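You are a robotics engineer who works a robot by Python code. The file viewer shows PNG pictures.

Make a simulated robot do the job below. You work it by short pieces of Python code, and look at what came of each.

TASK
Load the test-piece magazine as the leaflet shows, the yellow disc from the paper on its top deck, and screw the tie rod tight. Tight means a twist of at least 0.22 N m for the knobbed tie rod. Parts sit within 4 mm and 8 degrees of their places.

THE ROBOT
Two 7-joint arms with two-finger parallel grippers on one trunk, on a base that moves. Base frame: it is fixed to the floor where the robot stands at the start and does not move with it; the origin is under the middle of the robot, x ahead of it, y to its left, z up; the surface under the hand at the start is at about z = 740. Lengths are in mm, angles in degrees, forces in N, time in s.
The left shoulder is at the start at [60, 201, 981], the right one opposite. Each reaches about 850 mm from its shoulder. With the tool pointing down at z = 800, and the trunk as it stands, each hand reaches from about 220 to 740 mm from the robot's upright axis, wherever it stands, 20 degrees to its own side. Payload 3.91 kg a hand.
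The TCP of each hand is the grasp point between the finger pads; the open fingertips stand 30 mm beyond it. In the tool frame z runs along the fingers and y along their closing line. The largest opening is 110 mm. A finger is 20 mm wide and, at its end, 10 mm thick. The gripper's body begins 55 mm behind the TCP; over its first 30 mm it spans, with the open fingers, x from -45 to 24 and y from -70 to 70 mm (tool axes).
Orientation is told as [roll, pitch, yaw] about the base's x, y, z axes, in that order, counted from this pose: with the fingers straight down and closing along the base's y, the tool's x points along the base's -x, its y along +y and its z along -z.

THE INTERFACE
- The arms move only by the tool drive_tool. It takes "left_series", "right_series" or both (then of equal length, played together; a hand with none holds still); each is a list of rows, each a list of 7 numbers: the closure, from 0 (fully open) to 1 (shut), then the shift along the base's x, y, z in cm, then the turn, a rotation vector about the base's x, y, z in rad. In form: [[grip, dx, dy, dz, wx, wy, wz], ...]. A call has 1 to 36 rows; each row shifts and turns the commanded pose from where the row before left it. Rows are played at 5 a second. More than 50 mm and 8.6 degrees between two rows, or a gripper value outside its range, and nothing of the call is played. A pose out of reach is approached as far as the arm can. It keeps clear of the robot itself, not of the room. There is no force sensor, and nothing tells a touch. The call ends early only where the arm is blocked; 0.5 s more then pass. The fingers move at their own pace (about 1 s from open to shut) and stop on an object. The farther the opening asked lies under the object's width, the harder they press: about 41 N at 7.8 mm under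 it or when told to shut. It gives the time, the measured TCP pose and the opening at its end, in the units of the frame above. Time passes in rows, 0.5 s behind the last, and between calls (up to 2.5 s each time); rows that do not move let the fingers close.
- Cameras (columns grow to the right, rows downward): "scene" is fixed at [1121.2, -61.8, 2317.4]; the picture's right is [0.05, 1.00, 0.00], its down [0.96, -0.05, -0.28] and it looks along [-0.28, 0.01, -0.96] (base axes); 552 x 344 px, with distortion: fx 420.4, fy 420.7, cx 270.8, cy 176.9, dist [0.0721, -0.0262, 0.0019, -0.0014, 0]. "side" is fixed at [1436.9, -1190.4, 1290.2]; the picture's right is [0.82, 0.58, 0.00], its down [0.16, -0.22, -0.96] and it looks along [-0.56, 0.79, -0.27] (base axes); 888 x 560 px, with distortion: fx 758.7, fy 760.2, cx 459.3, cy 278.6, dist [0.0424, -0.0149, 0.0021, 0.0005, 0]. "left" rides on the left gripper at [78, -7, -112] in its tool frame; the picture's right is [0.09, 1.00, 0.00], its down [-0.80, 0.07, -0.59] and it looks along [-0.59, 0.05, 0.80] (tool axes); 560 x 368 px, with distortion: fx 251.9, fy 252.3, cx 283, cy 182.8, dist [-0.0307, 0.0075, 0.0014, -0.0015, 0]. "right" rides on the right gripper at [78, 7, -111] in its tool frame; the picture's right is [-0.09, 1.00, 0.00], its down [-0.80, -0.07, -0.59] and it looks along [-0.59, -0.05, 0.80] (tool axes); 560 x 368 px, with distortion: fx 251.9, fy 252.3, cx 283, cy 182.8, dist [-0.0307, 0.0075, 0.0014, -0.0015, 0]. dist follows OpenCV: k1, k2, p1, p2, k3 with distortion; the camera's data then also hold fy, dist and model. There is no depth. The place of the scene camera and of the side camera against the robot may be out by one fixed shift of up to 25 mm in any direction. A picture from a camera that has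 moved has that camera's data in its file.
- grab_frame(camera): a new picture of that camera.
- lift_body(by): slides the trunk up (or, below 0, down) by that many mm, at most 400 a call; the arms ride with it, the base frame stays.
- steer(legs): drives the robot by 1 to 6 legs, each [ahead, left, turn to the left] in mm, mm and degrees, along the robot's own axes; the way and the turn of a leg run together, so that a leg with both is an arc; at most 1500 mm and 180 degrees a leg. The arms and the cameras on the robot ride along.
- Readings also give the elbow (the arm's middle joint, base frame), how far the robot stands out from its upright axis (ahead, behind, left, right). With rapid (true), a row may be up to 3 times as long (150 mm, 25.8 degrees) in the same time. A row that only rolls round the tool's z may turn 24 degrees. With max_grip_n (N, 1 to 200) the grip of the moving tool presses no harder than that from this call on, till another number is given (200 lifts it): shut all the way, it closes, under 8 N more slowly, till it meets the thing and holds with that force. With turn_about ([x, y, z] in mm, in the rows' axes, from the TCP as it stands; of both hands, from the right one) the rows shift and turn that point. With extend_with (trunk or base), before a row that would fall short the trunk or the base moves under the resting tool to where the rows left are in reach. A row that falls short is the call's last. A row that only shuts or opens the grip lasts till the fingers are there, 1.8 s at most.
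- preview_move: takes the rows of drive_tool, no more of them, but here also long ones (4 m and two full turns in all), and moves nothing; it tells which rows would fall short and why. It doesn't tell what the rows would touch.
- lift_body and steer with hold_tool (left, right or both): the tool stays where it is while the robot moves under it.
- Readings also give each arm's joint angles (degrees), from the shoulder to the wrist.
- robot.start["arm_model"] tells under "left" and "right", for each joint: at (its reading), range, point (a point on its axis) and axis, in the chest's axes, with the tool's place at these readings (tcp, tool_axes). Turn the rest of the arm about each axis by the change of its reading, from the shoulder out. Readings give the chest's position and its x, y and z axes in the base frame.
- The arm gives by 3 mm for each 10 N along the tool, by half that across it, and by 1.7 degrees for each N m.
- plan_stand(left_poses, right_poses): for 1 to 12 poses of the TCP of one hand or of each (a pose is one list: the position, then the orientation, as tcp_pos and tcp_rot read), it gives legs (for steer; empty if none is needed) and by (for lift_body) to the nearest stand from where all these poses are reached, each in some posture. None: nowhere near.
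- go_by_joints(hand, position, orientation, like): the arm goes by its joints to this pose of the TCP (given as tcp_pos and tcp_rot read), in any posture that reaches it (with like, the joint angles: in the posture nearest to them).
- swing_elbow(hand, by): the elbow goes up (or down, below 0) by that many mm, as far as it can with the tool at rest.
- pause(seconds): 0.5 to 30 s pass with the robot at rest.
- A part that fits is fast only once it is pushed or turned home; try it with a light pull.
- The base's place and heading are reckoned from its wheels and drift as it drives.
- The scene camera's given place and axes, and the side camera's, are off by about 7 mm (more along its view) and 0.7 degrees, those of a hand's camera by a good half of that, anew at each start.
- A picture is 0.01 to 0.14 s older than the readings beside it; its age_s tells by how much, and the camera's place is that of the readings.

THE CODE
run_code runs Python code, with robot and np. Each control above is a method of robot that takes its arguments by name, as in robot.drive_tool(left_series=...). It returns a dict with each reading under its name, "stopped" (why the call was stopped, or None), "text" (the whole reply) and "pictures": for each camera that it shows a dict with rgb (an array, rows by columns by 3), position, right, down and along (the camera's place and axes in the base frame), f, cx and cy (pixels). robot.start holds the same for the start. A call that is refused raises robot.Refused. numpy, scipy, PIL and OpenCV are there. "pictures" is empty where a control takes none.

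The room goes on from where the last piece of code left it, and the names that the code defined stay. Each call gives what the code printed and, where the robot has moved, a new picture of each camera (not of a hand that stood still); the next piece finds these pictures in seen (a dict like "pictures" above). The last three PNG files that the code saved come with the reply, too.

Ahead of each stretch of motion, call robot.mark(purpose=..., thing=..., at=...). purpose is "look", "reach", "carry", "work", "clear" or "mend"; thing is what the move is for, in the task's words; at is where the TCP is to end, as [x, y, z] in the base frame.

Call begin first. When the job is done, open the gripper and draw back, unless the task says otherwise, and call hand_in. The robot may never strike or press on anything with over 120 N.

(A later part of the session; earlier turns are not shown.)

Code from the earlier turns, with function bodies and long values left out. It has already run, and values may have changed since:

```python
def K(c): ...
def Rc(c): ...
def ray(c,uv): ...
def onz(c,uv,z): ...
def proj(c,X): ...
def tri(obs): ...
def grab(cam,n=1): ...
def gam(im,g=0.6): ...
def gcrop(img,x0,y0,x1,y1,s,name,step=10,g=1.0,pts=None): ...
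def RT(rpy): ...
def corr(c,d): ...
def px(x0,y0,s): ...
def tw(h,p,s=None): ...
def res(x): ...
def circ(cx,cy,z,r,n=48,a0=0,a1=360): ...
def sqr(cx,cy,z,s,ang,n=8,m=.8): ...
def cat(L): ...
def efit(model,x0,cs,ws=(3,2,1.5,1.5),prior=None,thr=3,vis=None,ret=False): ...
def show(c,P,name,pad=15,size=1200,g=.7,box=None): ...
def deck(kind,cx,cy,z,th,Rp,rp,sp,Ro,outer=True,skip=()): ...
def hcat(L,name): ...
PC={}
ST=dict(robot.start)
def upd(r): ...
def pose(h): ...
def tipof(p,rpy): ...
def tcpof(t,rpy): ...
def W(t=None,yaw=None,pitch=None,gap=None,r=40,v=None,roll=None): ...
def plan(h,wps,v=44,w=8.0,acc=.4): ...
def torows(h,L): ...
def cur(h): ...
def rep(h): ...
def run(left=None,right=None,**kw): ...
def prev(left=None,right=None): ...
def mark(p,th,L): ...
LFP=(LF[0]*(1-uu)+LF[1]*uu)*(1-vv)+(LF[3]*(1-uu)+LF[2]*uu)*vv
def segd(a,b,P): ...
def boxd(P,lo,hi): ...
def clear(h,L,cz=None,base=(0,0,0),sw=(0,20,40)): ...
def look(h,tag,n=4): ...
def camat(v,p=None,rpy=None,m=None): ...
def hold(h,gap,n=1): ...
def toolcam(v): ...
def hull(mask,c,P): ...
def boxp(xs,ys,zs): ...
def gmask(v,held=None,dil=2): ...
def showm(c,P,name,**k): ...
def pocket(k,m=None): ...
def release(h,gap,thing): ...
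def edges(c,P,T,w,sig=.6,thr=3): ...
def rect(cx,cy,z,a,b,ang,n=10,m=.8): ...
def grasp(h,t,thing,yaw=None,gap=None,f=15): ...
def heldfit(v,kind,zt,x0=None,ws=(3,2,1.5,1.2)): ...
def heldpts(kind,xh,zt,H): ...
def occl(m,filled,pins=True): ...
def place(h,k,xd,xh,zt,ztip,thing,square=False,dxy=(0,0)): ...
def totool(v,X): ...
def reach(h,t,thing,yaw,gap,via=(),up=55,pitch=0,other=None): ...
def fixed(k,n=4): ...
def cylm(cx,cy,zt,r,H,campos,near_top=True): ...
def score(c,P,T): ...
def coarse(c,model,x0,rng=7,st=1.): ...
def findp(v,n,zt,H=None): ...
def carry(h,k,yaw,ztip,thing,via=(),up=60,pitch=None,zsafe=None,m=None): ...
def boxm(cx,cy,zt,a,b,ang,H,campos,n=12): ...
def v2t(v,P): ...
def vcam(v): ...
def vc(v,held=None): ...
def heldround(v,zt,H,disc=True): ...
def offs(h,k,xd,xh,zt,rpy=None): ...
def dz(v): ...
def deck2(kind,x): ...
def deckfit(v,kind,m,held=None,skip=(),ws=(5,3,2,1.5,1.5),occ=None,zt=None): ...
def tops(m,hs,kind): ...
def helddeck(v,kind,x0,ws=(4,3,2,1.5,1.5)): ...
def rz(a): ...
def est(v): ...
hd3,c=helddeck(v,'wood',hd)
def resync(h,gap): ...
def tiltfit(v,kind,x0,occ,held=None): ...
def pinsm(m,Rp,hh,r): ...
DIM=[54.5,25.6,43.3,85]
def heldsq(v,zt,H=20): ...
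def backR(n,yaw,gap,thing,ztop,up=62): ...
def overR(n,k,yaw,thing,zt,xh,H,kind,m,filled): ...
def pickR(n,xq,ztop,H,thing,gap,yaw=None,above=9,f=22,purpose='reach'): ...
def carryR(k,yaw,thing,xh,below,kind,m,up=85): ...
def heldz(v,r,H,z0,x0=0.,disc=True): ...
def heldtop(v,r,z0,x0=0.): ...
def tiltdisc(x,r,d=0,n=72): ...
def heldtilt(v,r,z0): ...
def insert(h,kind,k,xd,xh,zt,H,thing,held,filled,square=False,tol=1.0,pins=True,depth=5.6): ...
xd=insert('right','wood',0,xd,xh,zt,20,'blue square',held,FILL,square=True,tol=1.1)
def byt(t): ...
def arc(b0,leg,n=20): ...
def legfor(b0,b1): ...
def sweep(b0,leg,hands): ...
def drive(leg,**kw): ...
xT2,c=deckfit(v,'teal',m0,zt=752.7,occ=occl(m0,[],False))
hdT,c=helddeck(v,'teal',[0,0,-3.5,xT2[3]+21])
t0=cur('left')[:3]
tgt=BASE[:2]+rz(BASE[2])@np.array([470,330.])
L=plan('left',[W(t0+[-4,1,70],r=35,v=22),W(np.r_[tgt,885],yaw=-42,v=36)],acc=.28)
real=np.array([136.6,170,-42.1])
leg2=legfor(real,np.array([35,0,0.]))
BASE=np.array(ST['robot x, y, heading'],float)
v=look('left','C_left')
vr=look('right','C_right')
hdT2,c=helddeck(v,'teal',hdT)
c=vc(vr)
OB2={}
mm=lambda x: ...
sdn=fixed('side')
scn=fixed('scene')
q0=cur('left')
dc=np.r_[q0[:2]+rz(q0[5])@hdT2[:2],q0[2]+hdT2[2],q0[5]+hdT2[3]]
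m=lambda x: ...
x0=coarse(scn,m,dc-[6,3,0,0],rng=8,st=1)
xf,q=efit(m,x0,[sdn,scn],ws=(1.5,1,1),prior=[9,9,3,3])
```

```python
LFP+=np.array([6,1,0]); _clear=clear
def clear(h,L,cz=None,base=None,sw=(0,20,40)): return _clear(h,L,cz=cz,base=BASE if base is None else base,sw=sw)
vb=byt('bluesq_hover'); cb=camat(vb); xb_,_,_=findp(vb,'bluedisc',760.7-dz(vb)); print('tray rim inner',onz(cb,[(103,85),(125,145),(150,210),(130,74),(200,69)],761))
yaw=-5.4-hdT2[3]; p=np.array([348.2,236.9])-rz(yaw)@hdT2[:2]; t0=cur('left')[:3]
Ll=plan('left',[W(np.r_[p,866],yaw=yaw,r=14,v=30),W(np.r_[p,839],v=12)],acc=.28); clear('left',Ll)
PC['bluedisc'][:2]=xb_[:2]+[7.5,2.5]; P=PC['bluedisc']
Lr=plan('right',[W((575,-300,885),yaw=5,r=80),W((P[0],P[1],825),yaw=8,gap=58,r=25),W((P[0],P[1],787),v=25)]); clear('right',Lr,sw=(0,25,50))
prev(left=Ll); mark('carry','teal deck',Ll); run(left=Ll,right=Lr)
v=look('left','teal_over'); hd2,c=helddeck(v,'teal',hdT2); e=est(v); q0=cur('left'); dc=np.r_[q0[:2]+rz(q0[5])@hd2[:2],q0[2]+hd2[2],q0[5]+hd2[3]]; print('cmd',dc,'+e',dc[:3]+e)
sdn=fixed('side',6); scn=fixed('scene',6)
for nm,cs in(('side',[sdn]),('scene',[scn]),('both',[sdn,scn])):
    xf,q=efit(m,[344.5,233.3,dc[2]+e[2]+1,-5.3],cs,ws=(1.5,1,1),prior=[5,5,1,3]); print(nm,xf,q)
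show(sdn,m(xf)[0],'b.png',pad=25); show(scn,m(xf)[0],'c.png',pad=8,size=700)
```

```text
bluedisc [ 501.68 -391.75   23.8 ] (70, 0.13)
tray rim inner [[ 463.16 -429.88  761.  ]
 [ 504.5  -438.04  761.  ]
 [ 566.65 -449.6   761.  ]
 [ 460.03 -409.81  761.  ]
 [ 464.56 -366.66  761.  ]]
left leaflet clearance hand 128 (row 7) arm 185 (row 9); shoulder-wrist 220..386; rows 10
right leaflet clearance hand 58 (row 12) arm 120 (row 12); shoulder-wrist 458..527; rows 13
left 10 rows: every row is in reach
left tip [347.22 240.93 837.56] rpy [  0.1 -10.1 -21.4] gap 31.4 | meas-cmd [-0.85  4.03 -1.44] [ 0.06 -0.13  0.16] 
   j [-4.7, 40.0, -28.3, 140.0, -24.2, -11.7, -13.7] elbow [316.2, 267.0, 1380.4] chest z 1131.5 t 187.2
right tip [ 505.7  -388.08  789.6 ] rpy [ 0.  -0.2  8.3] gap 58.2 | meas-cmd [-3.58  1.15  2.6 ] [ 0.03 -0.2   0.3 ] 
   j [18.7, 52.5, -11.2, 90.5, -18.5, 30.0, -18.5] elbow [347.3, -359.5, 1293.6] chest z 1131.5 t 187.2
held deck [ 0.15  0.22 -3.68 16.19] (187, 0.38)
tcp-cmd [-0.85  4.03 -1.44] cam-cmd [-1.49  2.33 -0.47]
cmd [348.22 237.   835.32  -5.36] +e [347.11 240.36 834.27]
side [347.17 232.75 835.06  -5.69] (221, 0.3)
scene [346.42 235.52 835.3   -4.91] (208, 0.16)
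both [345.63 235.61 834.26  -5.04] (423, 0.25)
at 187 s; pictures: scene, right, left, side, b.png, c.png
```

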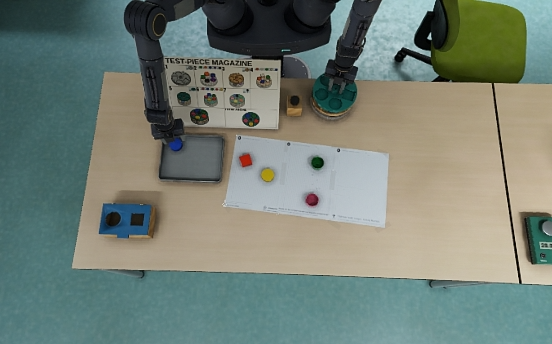

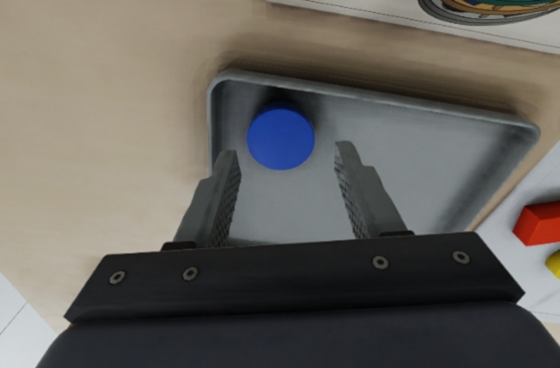

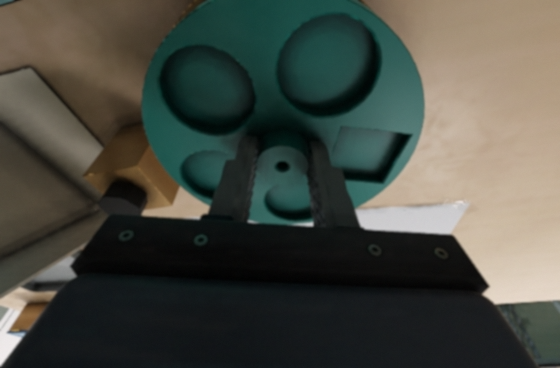

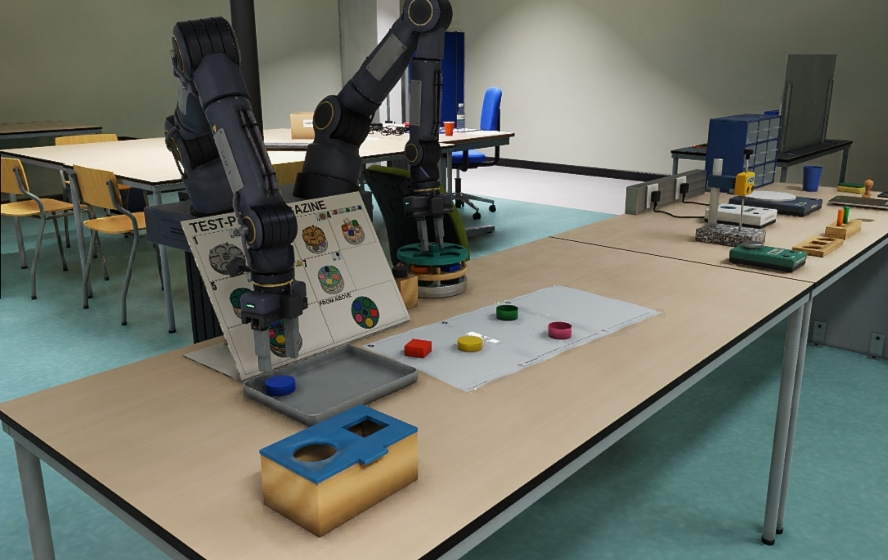

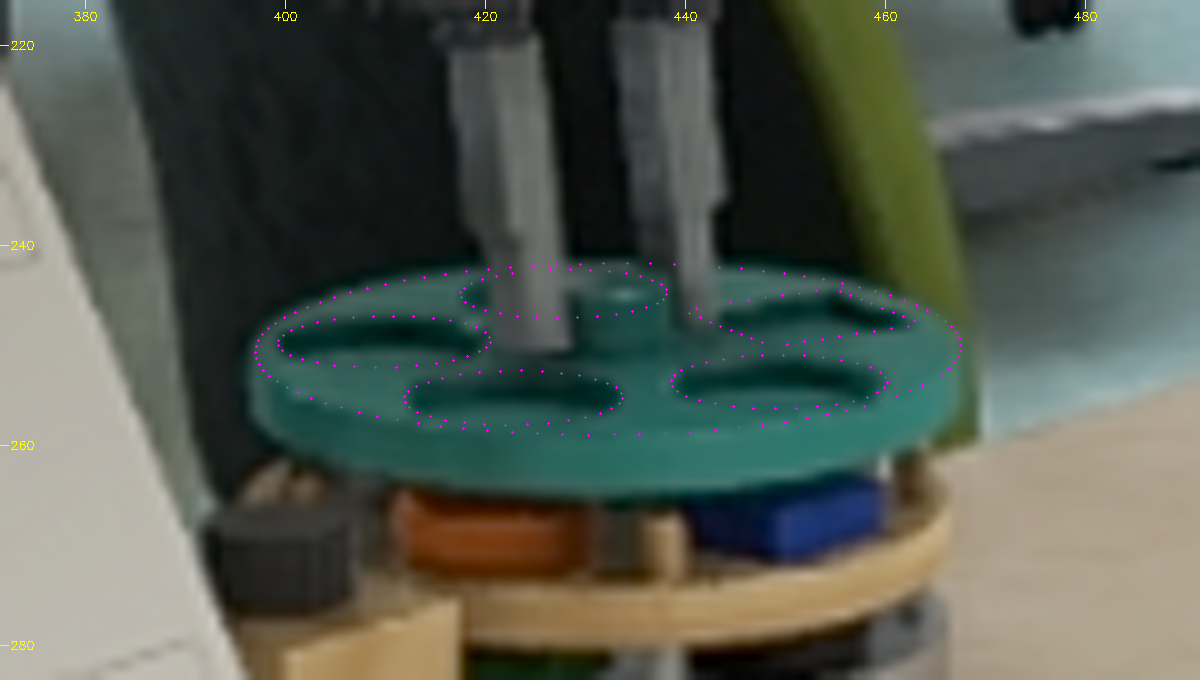

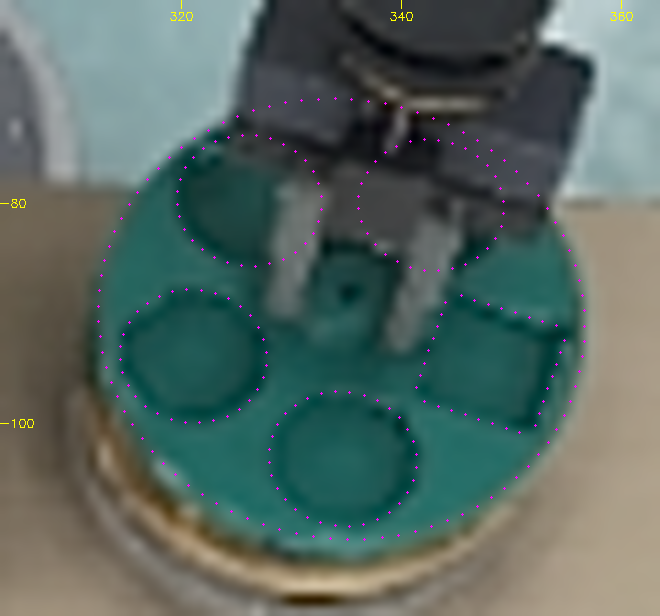

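```python
vt=v; vwd=byt('wood_down')
hcat([gcrop(vwd['c']['rgb'],30,145,85,190,12,None,g=.6),gcrop(vt['c']['rgb'],5,48,60,93,12,None,g=.6)],'a.png')
hcat([gcrop(vwd['c']['rgb'],505,180,560,225,12,None,g=.9),gcrop(vt['c']['rgb'],435,185,490,230,12,None,g=.9)],'b.png')
def linefit(c,z,a,b,w=3):
    A,B_=onz(c,[a,b],z); T=(B_-A)/np.linalg.norm(B_-A); P=A+np.linspace(0,1,20)[:,None]*(B_-A); e,nn,ok=edges(c,P,np.tile(T,(20,1)),w); X=onz(c,e[ok],z)[:,:2]
    mu=X.mean(0); d=np.linalg.svd(X-mu)[2][0]; return mu,d
def corner(c,z,l1,l2):
    (m1,d1),(m2,d2)=linefit(c,z,*l1),linefit(c,z,*l2); s=np.linalg.solve(np.c_[d1,-d2],m2-m1); return m1+s[0]*d1
for nm,vv_,hdd,l1,l2 in(('wood',vwd,hd3,((48,168),(10,193)),((58,168),(95,200))),('teal',vt,hd2,((25,68.5),(4,73)),((36,71),(75,112)))):
    cm=vv_['cmd']; tp=tipof(cm['p'],cm['rpy']); ctr=tp[:2]+rz(cm['rpy'][2])@hdd[:2]; X=corner(camat(vv_),743-dz(vv_),l1,l2); print(nm,'deck - leaflet corner',ctr-X)
```

```text
wood deck - leaflet corner [ 78.15 204.49]
teal deck - leaflet corner [ 79.39 210.36]
at 187 s; pictures: a.png, b.png
```

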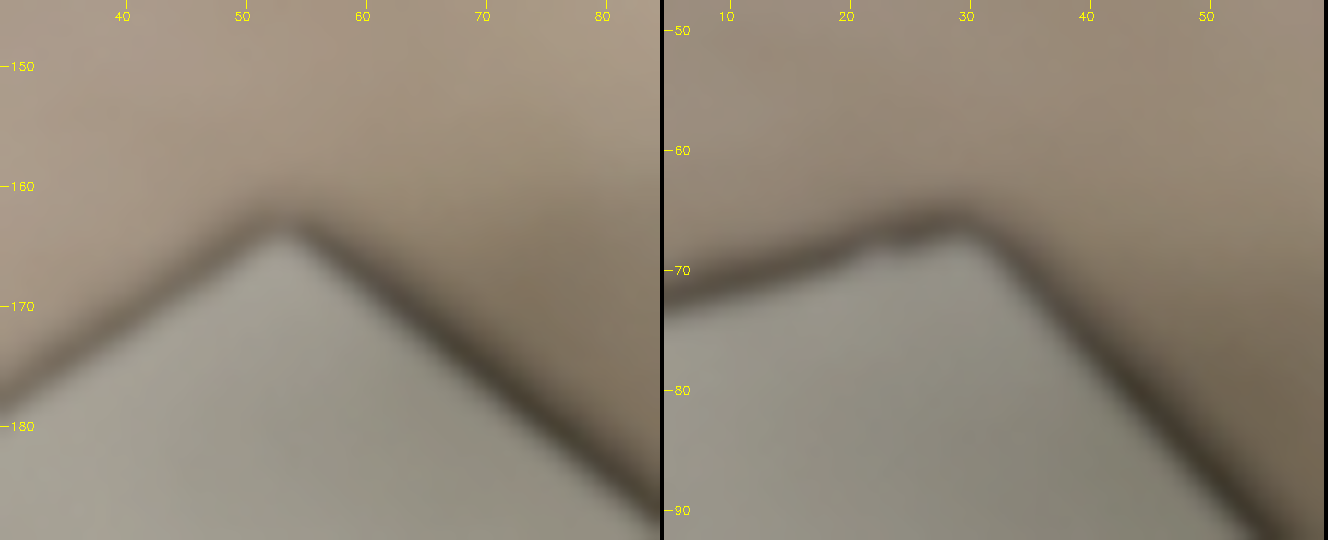

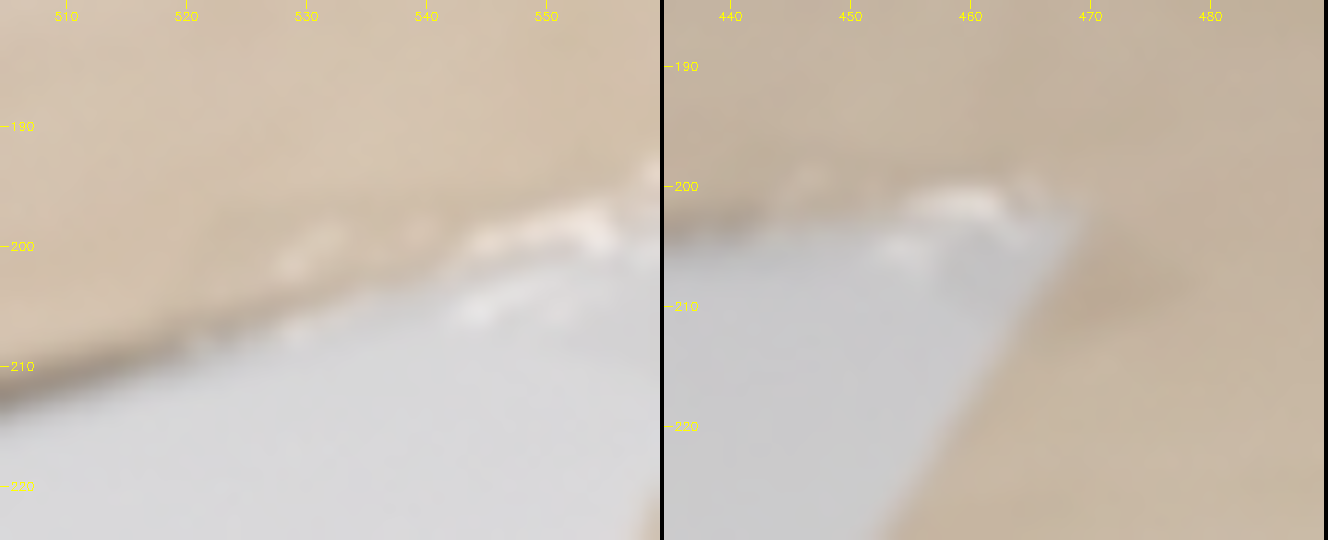

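```python
import inspect
t=cur('left')[:3]
L=plan('left',[W(t+[-1.1,-2.4,-2.5],v=5)]); mark('carry','teal deck',L); run(left=L)
v=look('left','teal_al'); est(v)
cs=[fixed('side'),fixed('scene')]
x,q=efit(lambda x:deck('teal',*x,*DIM),[344.5,233.3,832,-5.3],cs,ws=(3,2,1.5,1.5)); print(x,q)
hcat([show(cs[0],deck('teal',*x,*DIM)[0],None,size=800,pad=40),show(cs[1],deck('teal',*x,*DIM)[0],None,size=600)],'a.png')
```

```text
left tip [345.92 237.73 836.06] rpy [  0.1 -10.1 -21.4] gap 31.4 | meas-cmd [-1.05  3.23 -0.44] [ 0.06 -0.13  0.16] 
   j [-5.3, 40.7, -28.5, 140.2, -23.7, -12.5, -13.6] elbow [321.5, 265.9, 1379.5] chest z 1131.5 t 188.0
tcp-cmd [-1.05  3.23 -0.44] cam-cmd [-2.09  3.23 -0.77]
[344.99 232.96 832.76  -5.16] (462, 0.29)
at 188 s; pictures: scene, side, a.png
```

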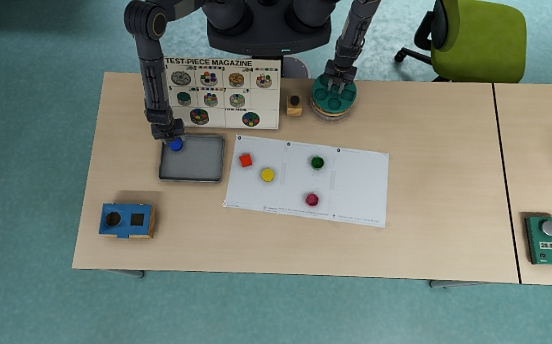

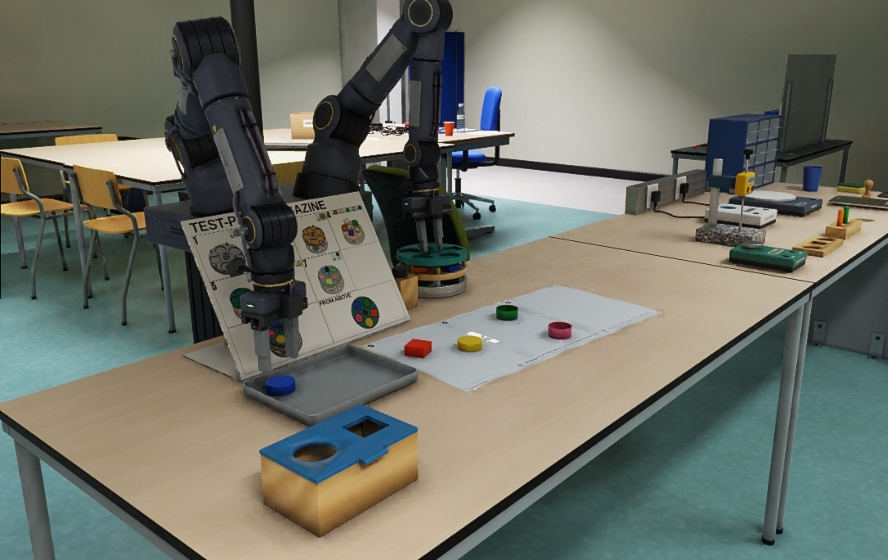

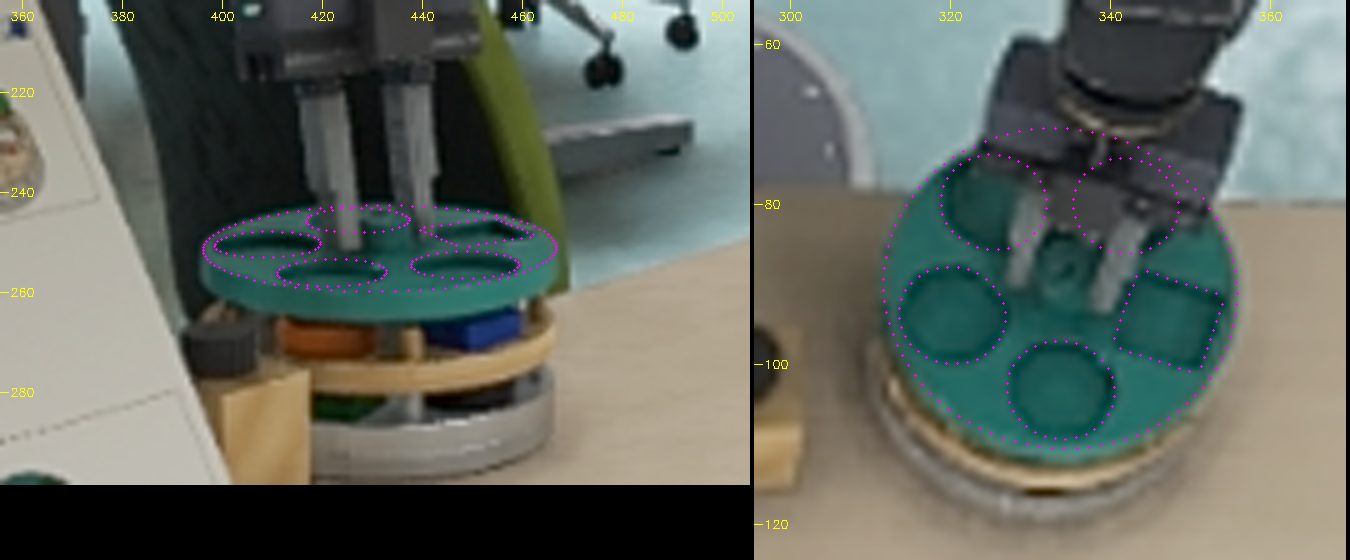

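```python
t=cur('left')[:3]
L=plan('left',[W(t+[-.2,.3,-6.6],v=3.5)]); mark('carry','teal deck',L); run(left=L)
v=look('left','teal_seat'); est(v)
cs=[fixed('side'),fixed('scene')]
x,q=efit(lambda x:deck('teal',*x,*DIM),[344.5,233.3,828,-5.3],cs,ws=(3,2,1.5,1.5)); print(x,q)
hcat([show(cs[0],deck('teal',*x,*DIM)[0],None,size=800,pad=40),show(cs[1],deck('teal',*x,*DIM)[0],None,size=600)],'a.png')
hd3,c2=helddeck(v,'teal',hd2)
```

```text
left tip [345.6  235.88 828.96] rpy [  0.  -10.1 -21.4] gap 31.4 | meas-cmd [-1.15  1.13 -0.94] [-0.04 -0.09  0.15] 
   j [-4.7, 42.3, -28.3, 140.0, -23.6, -13.8, -13.6] elbow [325.6, 264.6, 1371.2] chest z 1131.5 t 188.9
tcp-cmd [-1.15  1.13 -0.94] cam-cmd [-0.99  1.33 -0.97]
[344.38 232.7  827.24  -5.  ] (450, 0.3)
held deck [ 0.13  0.21 -3.63 16.15] (187, 0.38)
at 189 s; pictures: scene, left, side, a.png
```

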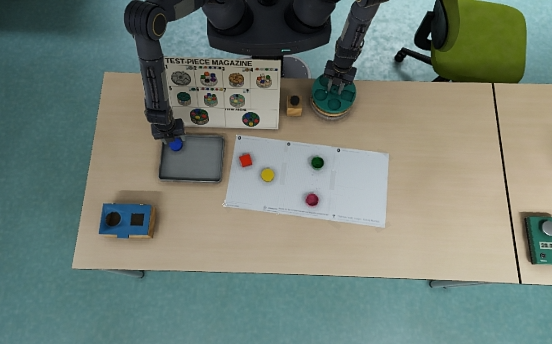

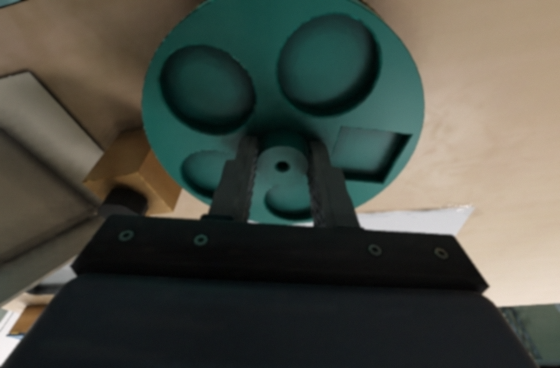

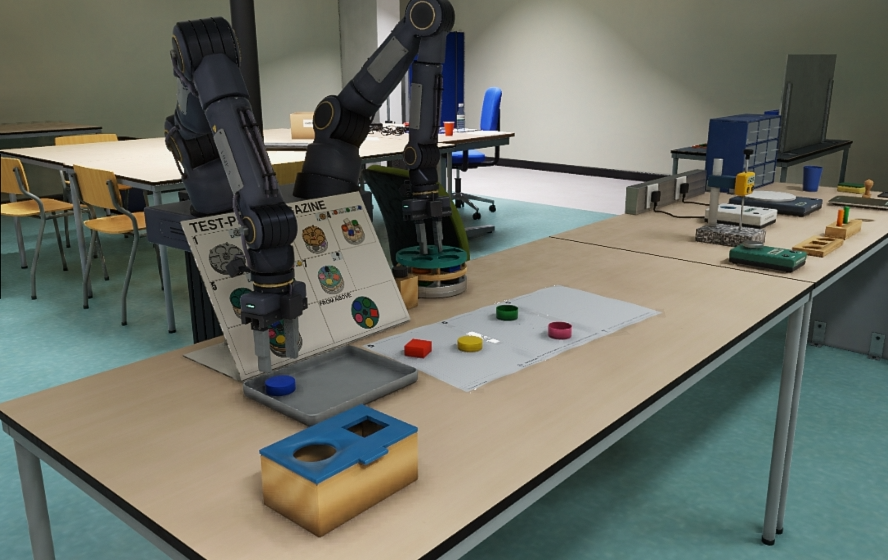

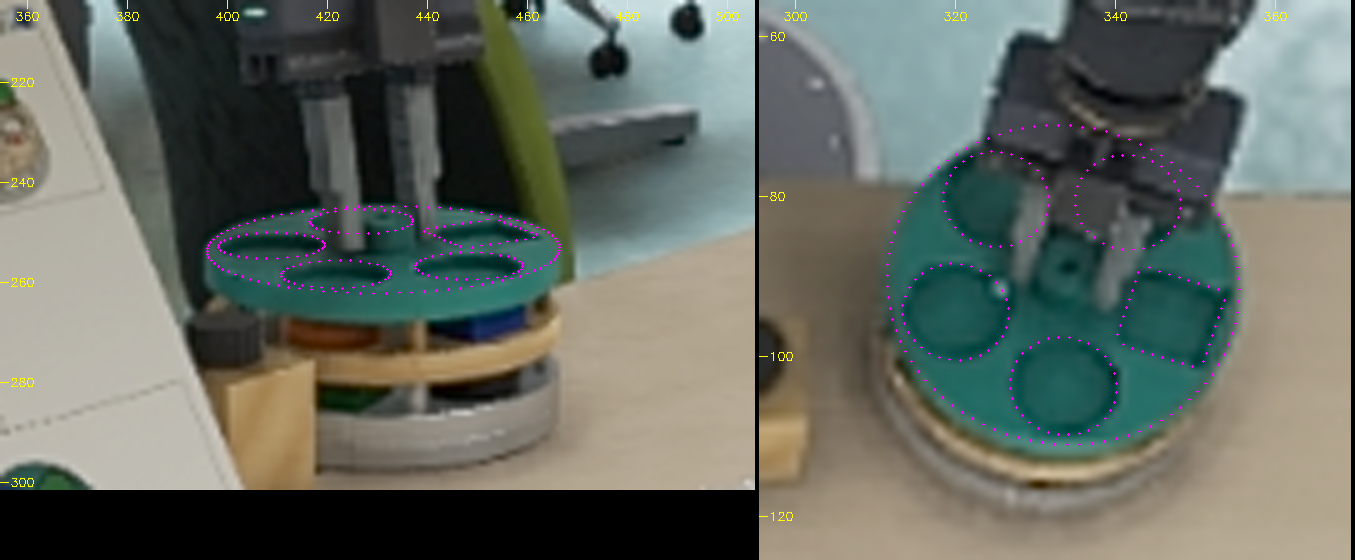

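```python
t=cur('left')[:3]
L=plan('left',[W(t+[0,0,-.6],v=3.5)]); mark('carry','teal deck',L); run(left=L)
release('left',44,'teal deck')
FILL=[]
t0=cur('left')[:3]; P=PC['greencap'][:2]+[4,3.5]
L=plan('left',[W(t0+[0,0,50],r=28),W((P[0]-30,P[1]+9,850),yaw=-38,pitch=0,gap=64,r=50),W((P[0],P[1],761+48),yaw=-41,r=15),W((P[0],P[1],761+26),v=25)])
clear('left',L); prev(left=L); mark('reach','green cap',L); run(left=L)
v=look('left','greencap_hover'); est(v); x,c,Pm=findp(v,'greencap',761-dz(v)); showm(c,Pm,'a.png',pad=70,size=900); xq=x
cs=[fixed('side'),fixed('scene')]
x,q=efit(lambda x:deck('teal',*x,*DIM),[344.5,233.3,827,-5.3],cs,ws=(3,2,1.5,1.5)); print(x,q)
hcat([show(cs[0],deck('teal',*x,*DIM)[0],None,size=800,pad=40),show(cs[1],deck('teal',*x,*DIM)[0],None,size=600)],'b.png')
```

```text
left tip [344.9  237.65 829.38] rpy [  0.  -10.3 -21.3] gap 31.4 | meas-cmd [-1.95  2.93  0.06] [-0.11 -0.28  0.25] 
   j [-4.5, 42.2, -28.2, 139.9, -23.7, -13.9, -13.6] elbow [325.6, 264.6, 1371.2] chest z 1131.5 t 189.5
left tip [346.55 237.27 829.07] rpy [  0.  -10.2 -21.3] gap 44.0 | meas-cmd [-0.25  2.53 -0.24] [-0.07 -0.19  0.25] 
   j [-4.6, 42.3, -28.3, 140.0, -23.6, -13.8, -13.6] elbow [325.6, 264.6, 1371.2] chest z 1131.5 t 190.3
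left leaflet clearance hand 122 (row 2) arm 182 (row 0); shoulder-wrist 218..523; rows 11
left 11 rows: every row is in reach
left tip [610.47 157.91 785.5 ] rpy [  0.1  -0.1 -41. ] gap 63.6 | meas-cmd [-2.1   1.01 -1.5 ] [ 0.01 -0.14  0.  ] 
   j [-3.8, 67.9, -7.6, 73.5, -20.3, 40.7, -23.9] elbow [410.4, 216.3, 1255.8] chest z 1131.3 t 193.1
tcp-cmd [-2.1   1.01 -1.5 ] cam-cmd [-2.89 -0.21 -1.3 ]
greencap [615.02 157.82  23.38] (57, 0.07)
[344.32 232.1  826.93  -4.92] (413, 0.34)
at 193 s; pictures: scene, left, side, a.png, b.png
```

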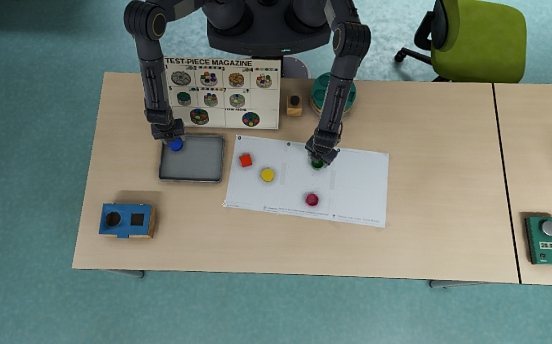

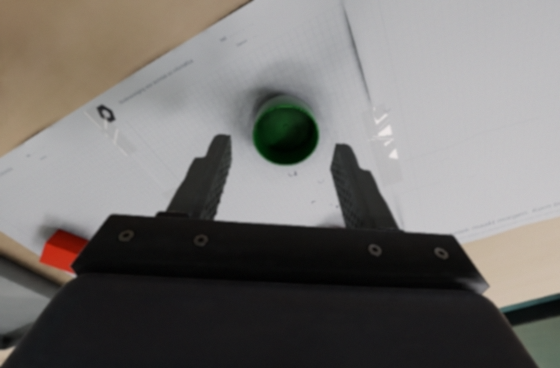

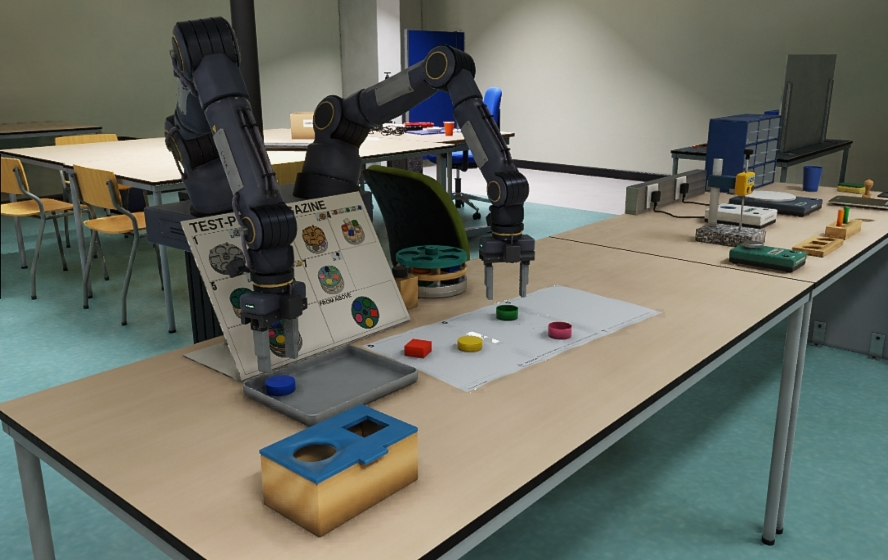

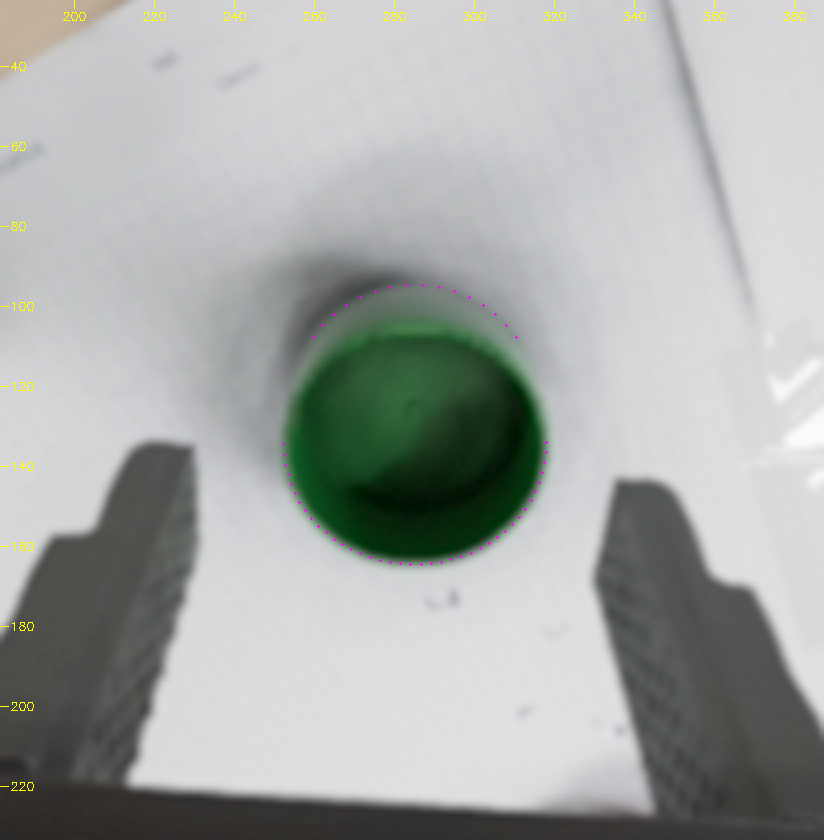

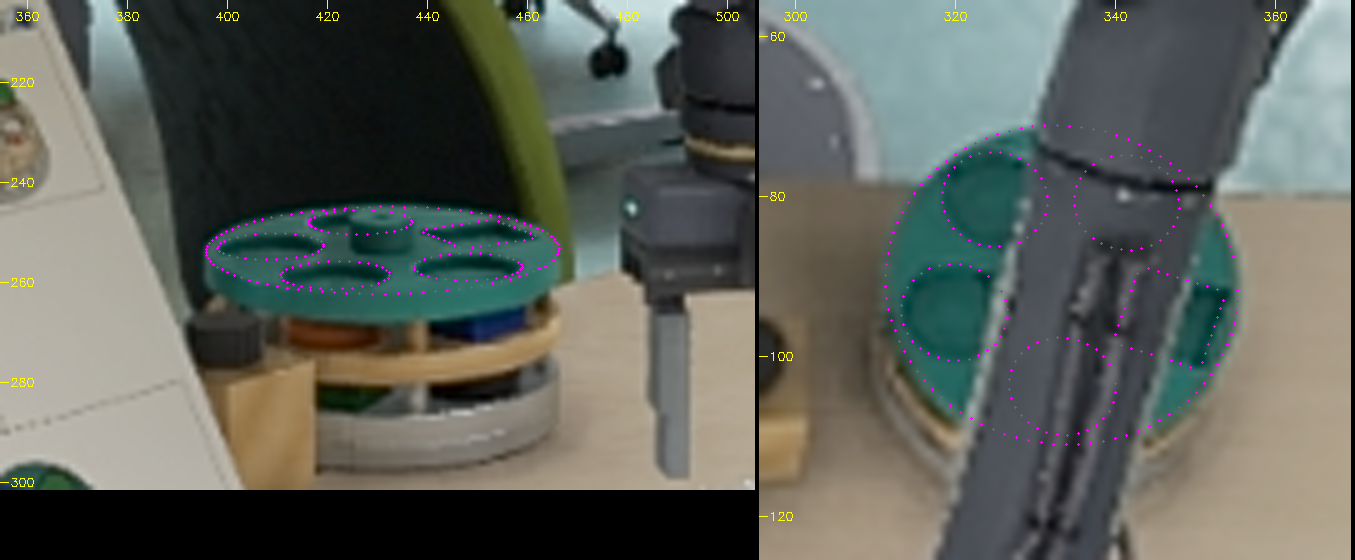

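```python
grasp('left',(xq[0]-.6,xq[1],750.6),'green cap',yaw=-41,gap=60,f=17)
v=look('left','greencap_grip'); est(v); zt=30-(761-(cur('left')[2]+dz(v))); print('zt',zt)
xh,Ph,ct=heldround(v,zt,21,False); show(ct,Ph,'a.png',size=700,pad=30)
xt,Pt,ct=heldtop(v,23.3,zt,xh[0]); show(ct,Pt,'b.png',size=700,pad=30)
```

```text
left tip [611.88 158.13 749.7 ] rpy [  0.   -0.2 -41. ] gap 47.6 | meas-cmd [-2.62  0.38 -0.9 ] [-0.13 -0.15 -0.  ] 
   j [-2.2, 72.8, -7.7, 70.3, -20.5, 38.6, -24.2] elbow [422.3, 216.3, 1230.1] chest z 1131.3 t 195.5
tcp-cmd [-2.62  0.38 -0.9 ] cam-cmd [-1.81  0.36 -0.3 ]
zt 19.100000000000023
held [ 0.52  0.26 23.53] (48, 0.11)
held top [-1.85  0.31 21.54] (54, 0.2)
at 195 s; pictures: scene, left, side, a.png, b.png
```

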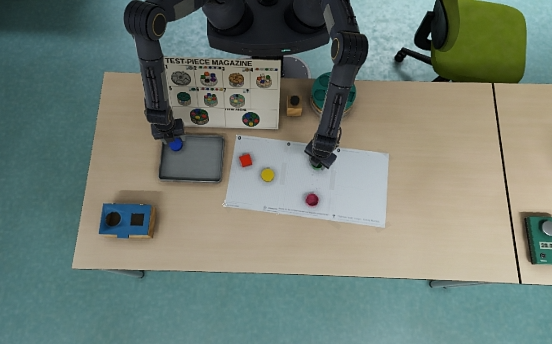

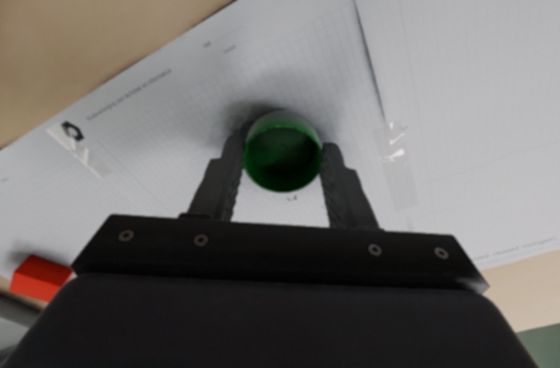

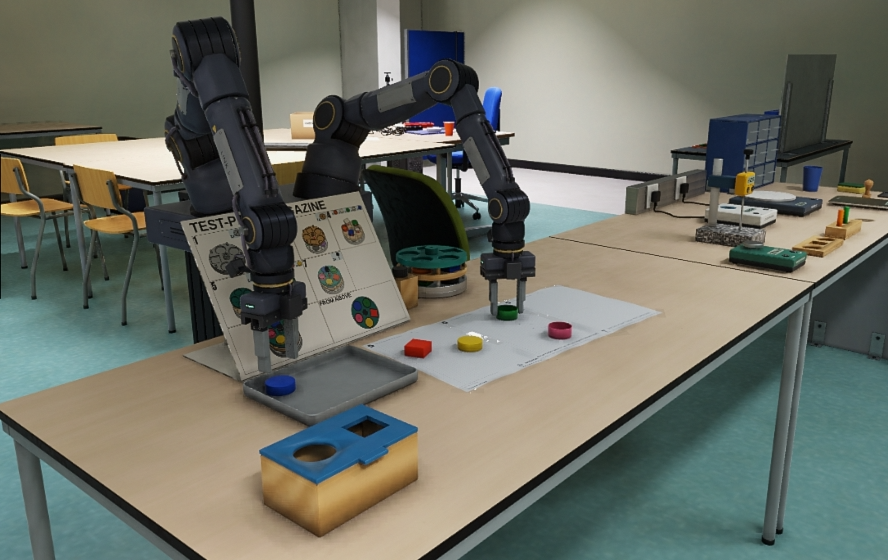

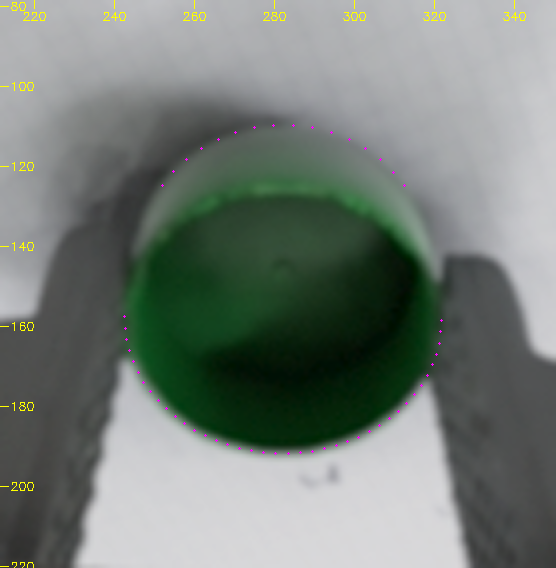

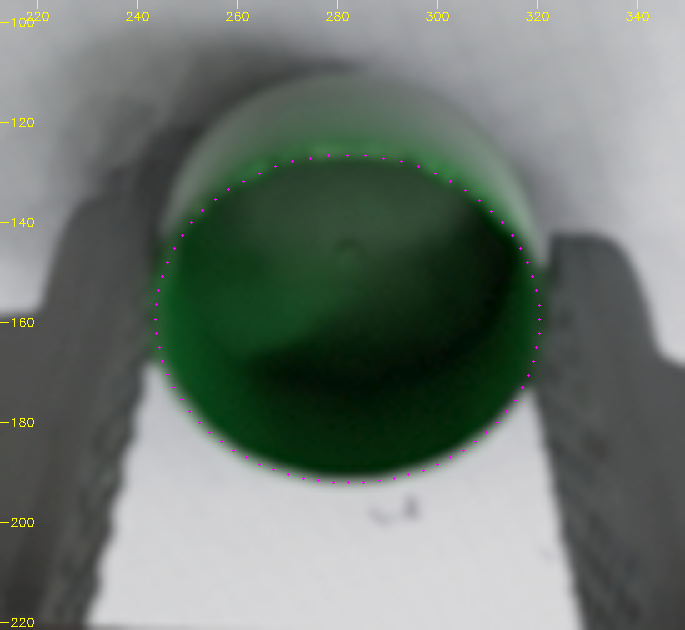

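```python
MT=np.array([347.8,235.3,825.3,-5.2]); H=21; below=zt+H-30
tg=offs('left',2,MT,xh,zt,[0,0,-41.2]); t0=cur('left')[:3]
L=plan('left',[W(t0+[-6,2,95],r=60),W((470,205,885),r=70),W(np.r_[tg,880],yaw=-41.2,r=18),W(np.r_[tg,825.3+6.5+below],v=20)])
clear('left',L); prev(left=L); print(np.round(np.array(L)[:,:3]))
```

```text
left leaflet clearance hand 127 (row 7) arm 186 (row 0); shoulder-wrist 220..531; rows 13
left 13 rows: every row is in reach
[[614. 158. 759.]
 [612. 159. 784.]
 [603. 162. 823.]
 [574. 171. 853.]
 [535. 184. 866.]
 [495. 197. 876.]
 [455. 212. 882.]
 [415. 227. 883.]
 [375. 243. 882.]
 [335. 259. 881.]
 [308. 270. 870.]
 [307. 271. 850.]
 [307. 271. 842.]]
at 195 s; pictures: scene, side
```

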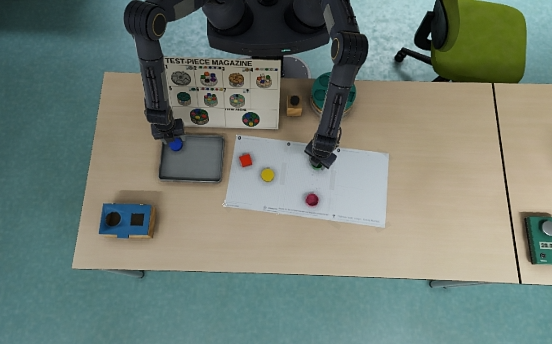

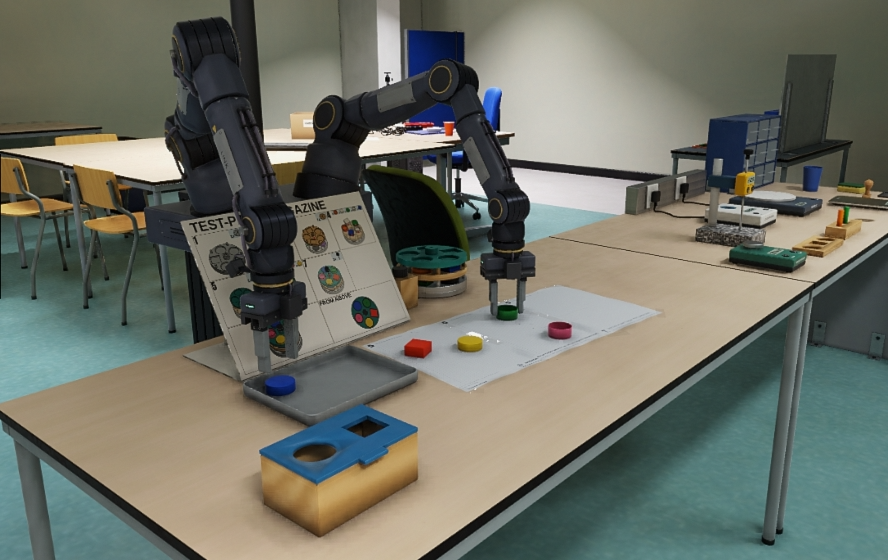

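```python
L=plan('left',[W(t0+[-6,2,95],r=60,v=30),W((470,205,885),r=70,v=40),W(np.r_[tg,880],yaw=-41.2,r=18,v=36),W(np.r_[tg,825.3+6.5+below],v=20)],acc=.3)
mark('carry','green cap',L); run(left=L)
v=look('left','greencap_over'); est(v); xh,Ph,ct=heldround(v,zt,H,False); held=heldpts('c',xh,zt,H)
xd,c=deckfit(v,'teal',MT,held,occ=occl(MT,FILL,False))
showm(c,deck2('teal',xd)[0],'a.png',size=1300); show(ct,Ph,'b.png',size=600); print(offs('left',2,xd,xh,zt)-cur('left')[:2])
```

```text
left tip [304.71 271.87 841.4 ] rpy [  0.1  -0.2 -41. ] gap 47.1 | meas-cmd [-2.41  1.24 -0.5 ] [-0.06 -0.22  0.2 ] 
   j [-4.4, 37.3, -32.5, 140.1, -39.7, -0.8, -21.8] elbow [304.1, 271.1, 1389.0] chest z 1132.0 t 198.9
tcp-cmd [-2.41  1.24 -0.5 ] cam-cmd [-2.96  1.    0.3 ]
Traceback (most recent call last):
  File "code90", line 4, in <module>
    v=look('left','greencap_over'); est(v); xh,Ph,ct=heldround(v,zt,H,False); held=heldpts('c',xh,zt,H)
                                                     ~~~~~~~~~^^^^^^^^^^^^^^
  File "code32", line 11, in heldround
    ct=vcam(v); m=lambda x:cylm(x[0],x[1],zt,x[2],-H,ct['position'],disc)
  File "code32", line 6, in vcam
    rpy=v['cmd']['rpy']; A=RT([0,0,rpy[2]]).T@RT(rpy); c=toolcam(v)
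                                                         ~~~~~~~^^^
  File "code14", line 4, in toolcam
    c=dict(v['c']); m=MT[v['h']]; c['position']=m['p']; c['right'],c['down'],c['along']=m['R']; return c
                      ~~^^^^^^^^
IndexError: only integers, slices (`:`), ellipsis (`...`), numpy.newaxis (`None`) and integer or boolean arrays are valid indices
at 199 s; pictures: scene, left, side
```

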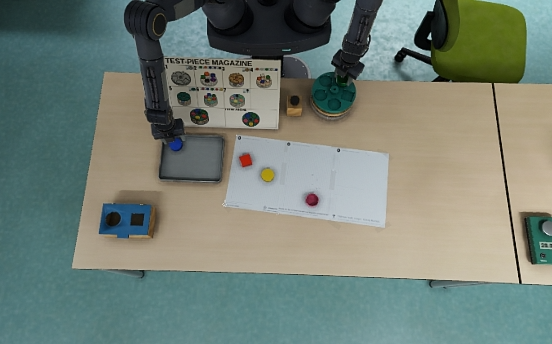

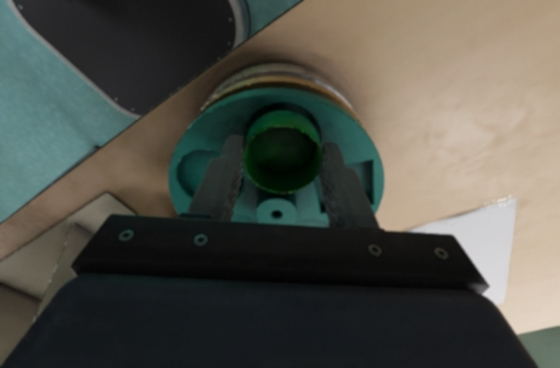

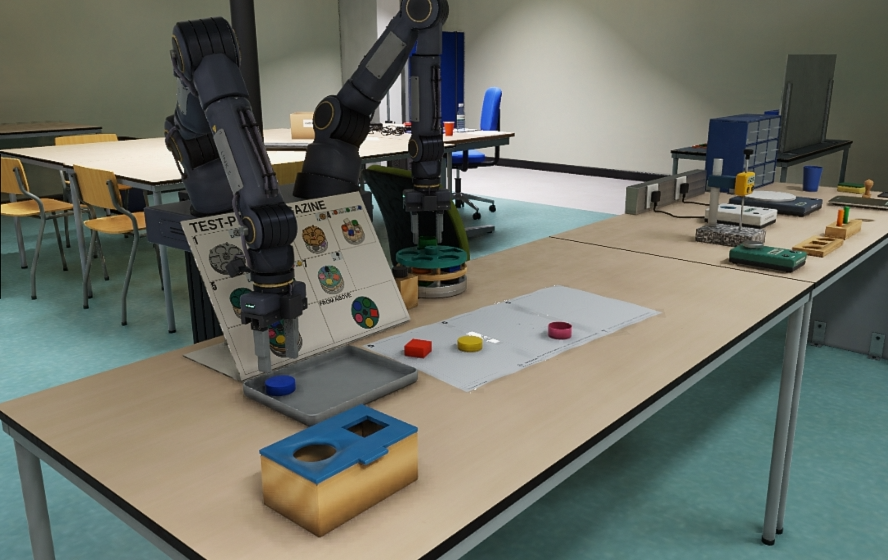

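```python
import linecache,re
MTEAL=MT.copy()
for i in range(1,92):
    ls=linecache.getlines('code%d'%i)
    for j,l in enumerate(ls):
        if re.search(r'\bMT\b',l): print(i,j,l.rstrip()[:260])
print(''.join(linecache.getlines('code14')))
print({k:ct[k] for k in('position','right','down','along')})
```

```text
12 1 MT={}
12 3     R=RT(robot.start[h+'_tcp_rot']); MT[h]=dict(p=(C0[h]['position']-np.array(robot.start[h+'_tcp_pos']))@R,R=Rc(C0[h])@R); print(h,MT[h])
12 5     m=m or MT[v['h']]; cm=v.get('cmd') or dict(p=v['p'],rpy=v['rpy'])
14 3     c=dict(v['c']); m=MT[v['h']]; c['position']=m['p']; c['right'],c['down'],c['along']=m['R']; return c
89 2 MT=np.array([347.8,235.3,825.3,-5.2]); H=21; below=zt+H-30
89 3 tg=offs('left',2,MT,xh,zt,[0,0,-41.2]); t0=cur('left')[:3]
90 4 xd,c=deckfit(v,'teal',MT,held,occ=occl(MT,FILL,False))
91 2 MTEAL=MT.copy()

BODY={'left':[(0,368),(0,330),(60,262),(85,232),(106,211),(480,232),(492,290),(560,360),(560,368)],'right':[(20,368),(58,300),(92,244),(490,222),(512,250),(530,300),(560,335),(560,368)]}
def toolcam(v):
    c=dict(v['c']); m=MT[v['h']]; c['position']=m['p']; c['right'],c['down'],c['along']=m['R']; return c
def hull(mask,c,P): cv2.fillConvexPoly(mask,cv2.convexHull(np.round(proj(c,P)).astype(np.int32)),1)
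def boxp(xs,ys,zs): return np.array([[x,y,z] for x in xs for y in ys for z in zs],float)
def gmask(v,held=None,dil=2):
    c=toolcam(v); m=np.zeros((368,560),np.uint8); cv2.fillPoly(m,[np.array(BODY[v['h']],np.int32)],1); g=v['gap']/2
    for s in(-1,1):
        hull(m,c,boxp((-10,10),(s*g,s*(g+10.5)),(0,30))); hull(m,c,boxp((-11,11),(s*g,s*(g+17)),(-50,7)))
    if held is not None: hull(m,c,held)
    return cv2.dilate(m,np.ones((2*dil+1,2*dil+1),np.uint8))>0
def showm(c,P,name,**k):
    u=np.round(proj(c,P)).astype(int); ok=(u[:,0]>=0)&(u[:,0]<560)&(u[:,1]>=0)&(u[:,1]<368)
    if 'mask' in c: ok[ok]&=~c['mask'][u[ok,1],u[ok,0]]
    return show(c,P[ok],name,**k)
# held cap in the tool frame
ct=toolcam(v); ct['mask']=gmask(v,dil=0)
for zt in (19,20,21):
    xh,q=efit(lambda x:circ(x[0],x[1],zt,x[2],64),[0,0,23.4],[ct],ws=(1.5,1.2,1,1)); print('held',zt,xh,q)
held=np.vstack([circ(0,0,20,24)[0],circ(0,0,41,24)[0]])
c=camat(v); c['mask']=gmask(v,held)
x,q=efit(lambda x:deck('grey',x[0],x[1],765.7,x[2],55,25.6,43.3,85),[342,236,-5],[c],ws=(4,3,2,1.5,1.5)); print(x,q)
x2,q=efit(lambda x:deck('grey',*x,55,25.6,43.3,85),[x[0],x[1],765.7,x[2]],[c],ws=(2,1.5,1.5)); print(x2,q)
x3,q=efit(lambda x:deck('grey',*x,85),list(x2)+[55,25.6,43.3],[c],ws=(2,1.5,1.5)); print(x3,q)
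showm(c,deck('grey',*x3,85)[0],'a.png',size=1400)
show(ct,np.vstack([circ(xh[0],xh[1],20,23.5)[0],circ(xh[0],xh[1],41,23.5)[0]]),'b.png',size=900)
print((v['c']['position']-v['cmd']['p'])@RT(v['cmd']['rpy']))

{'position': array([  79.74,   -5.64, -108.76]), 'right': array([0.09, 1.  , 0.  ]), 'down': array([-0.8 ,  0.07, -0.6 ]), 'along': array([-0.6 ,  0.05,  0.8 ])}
at 199 s; pictures: none, as the robot has not moved
```

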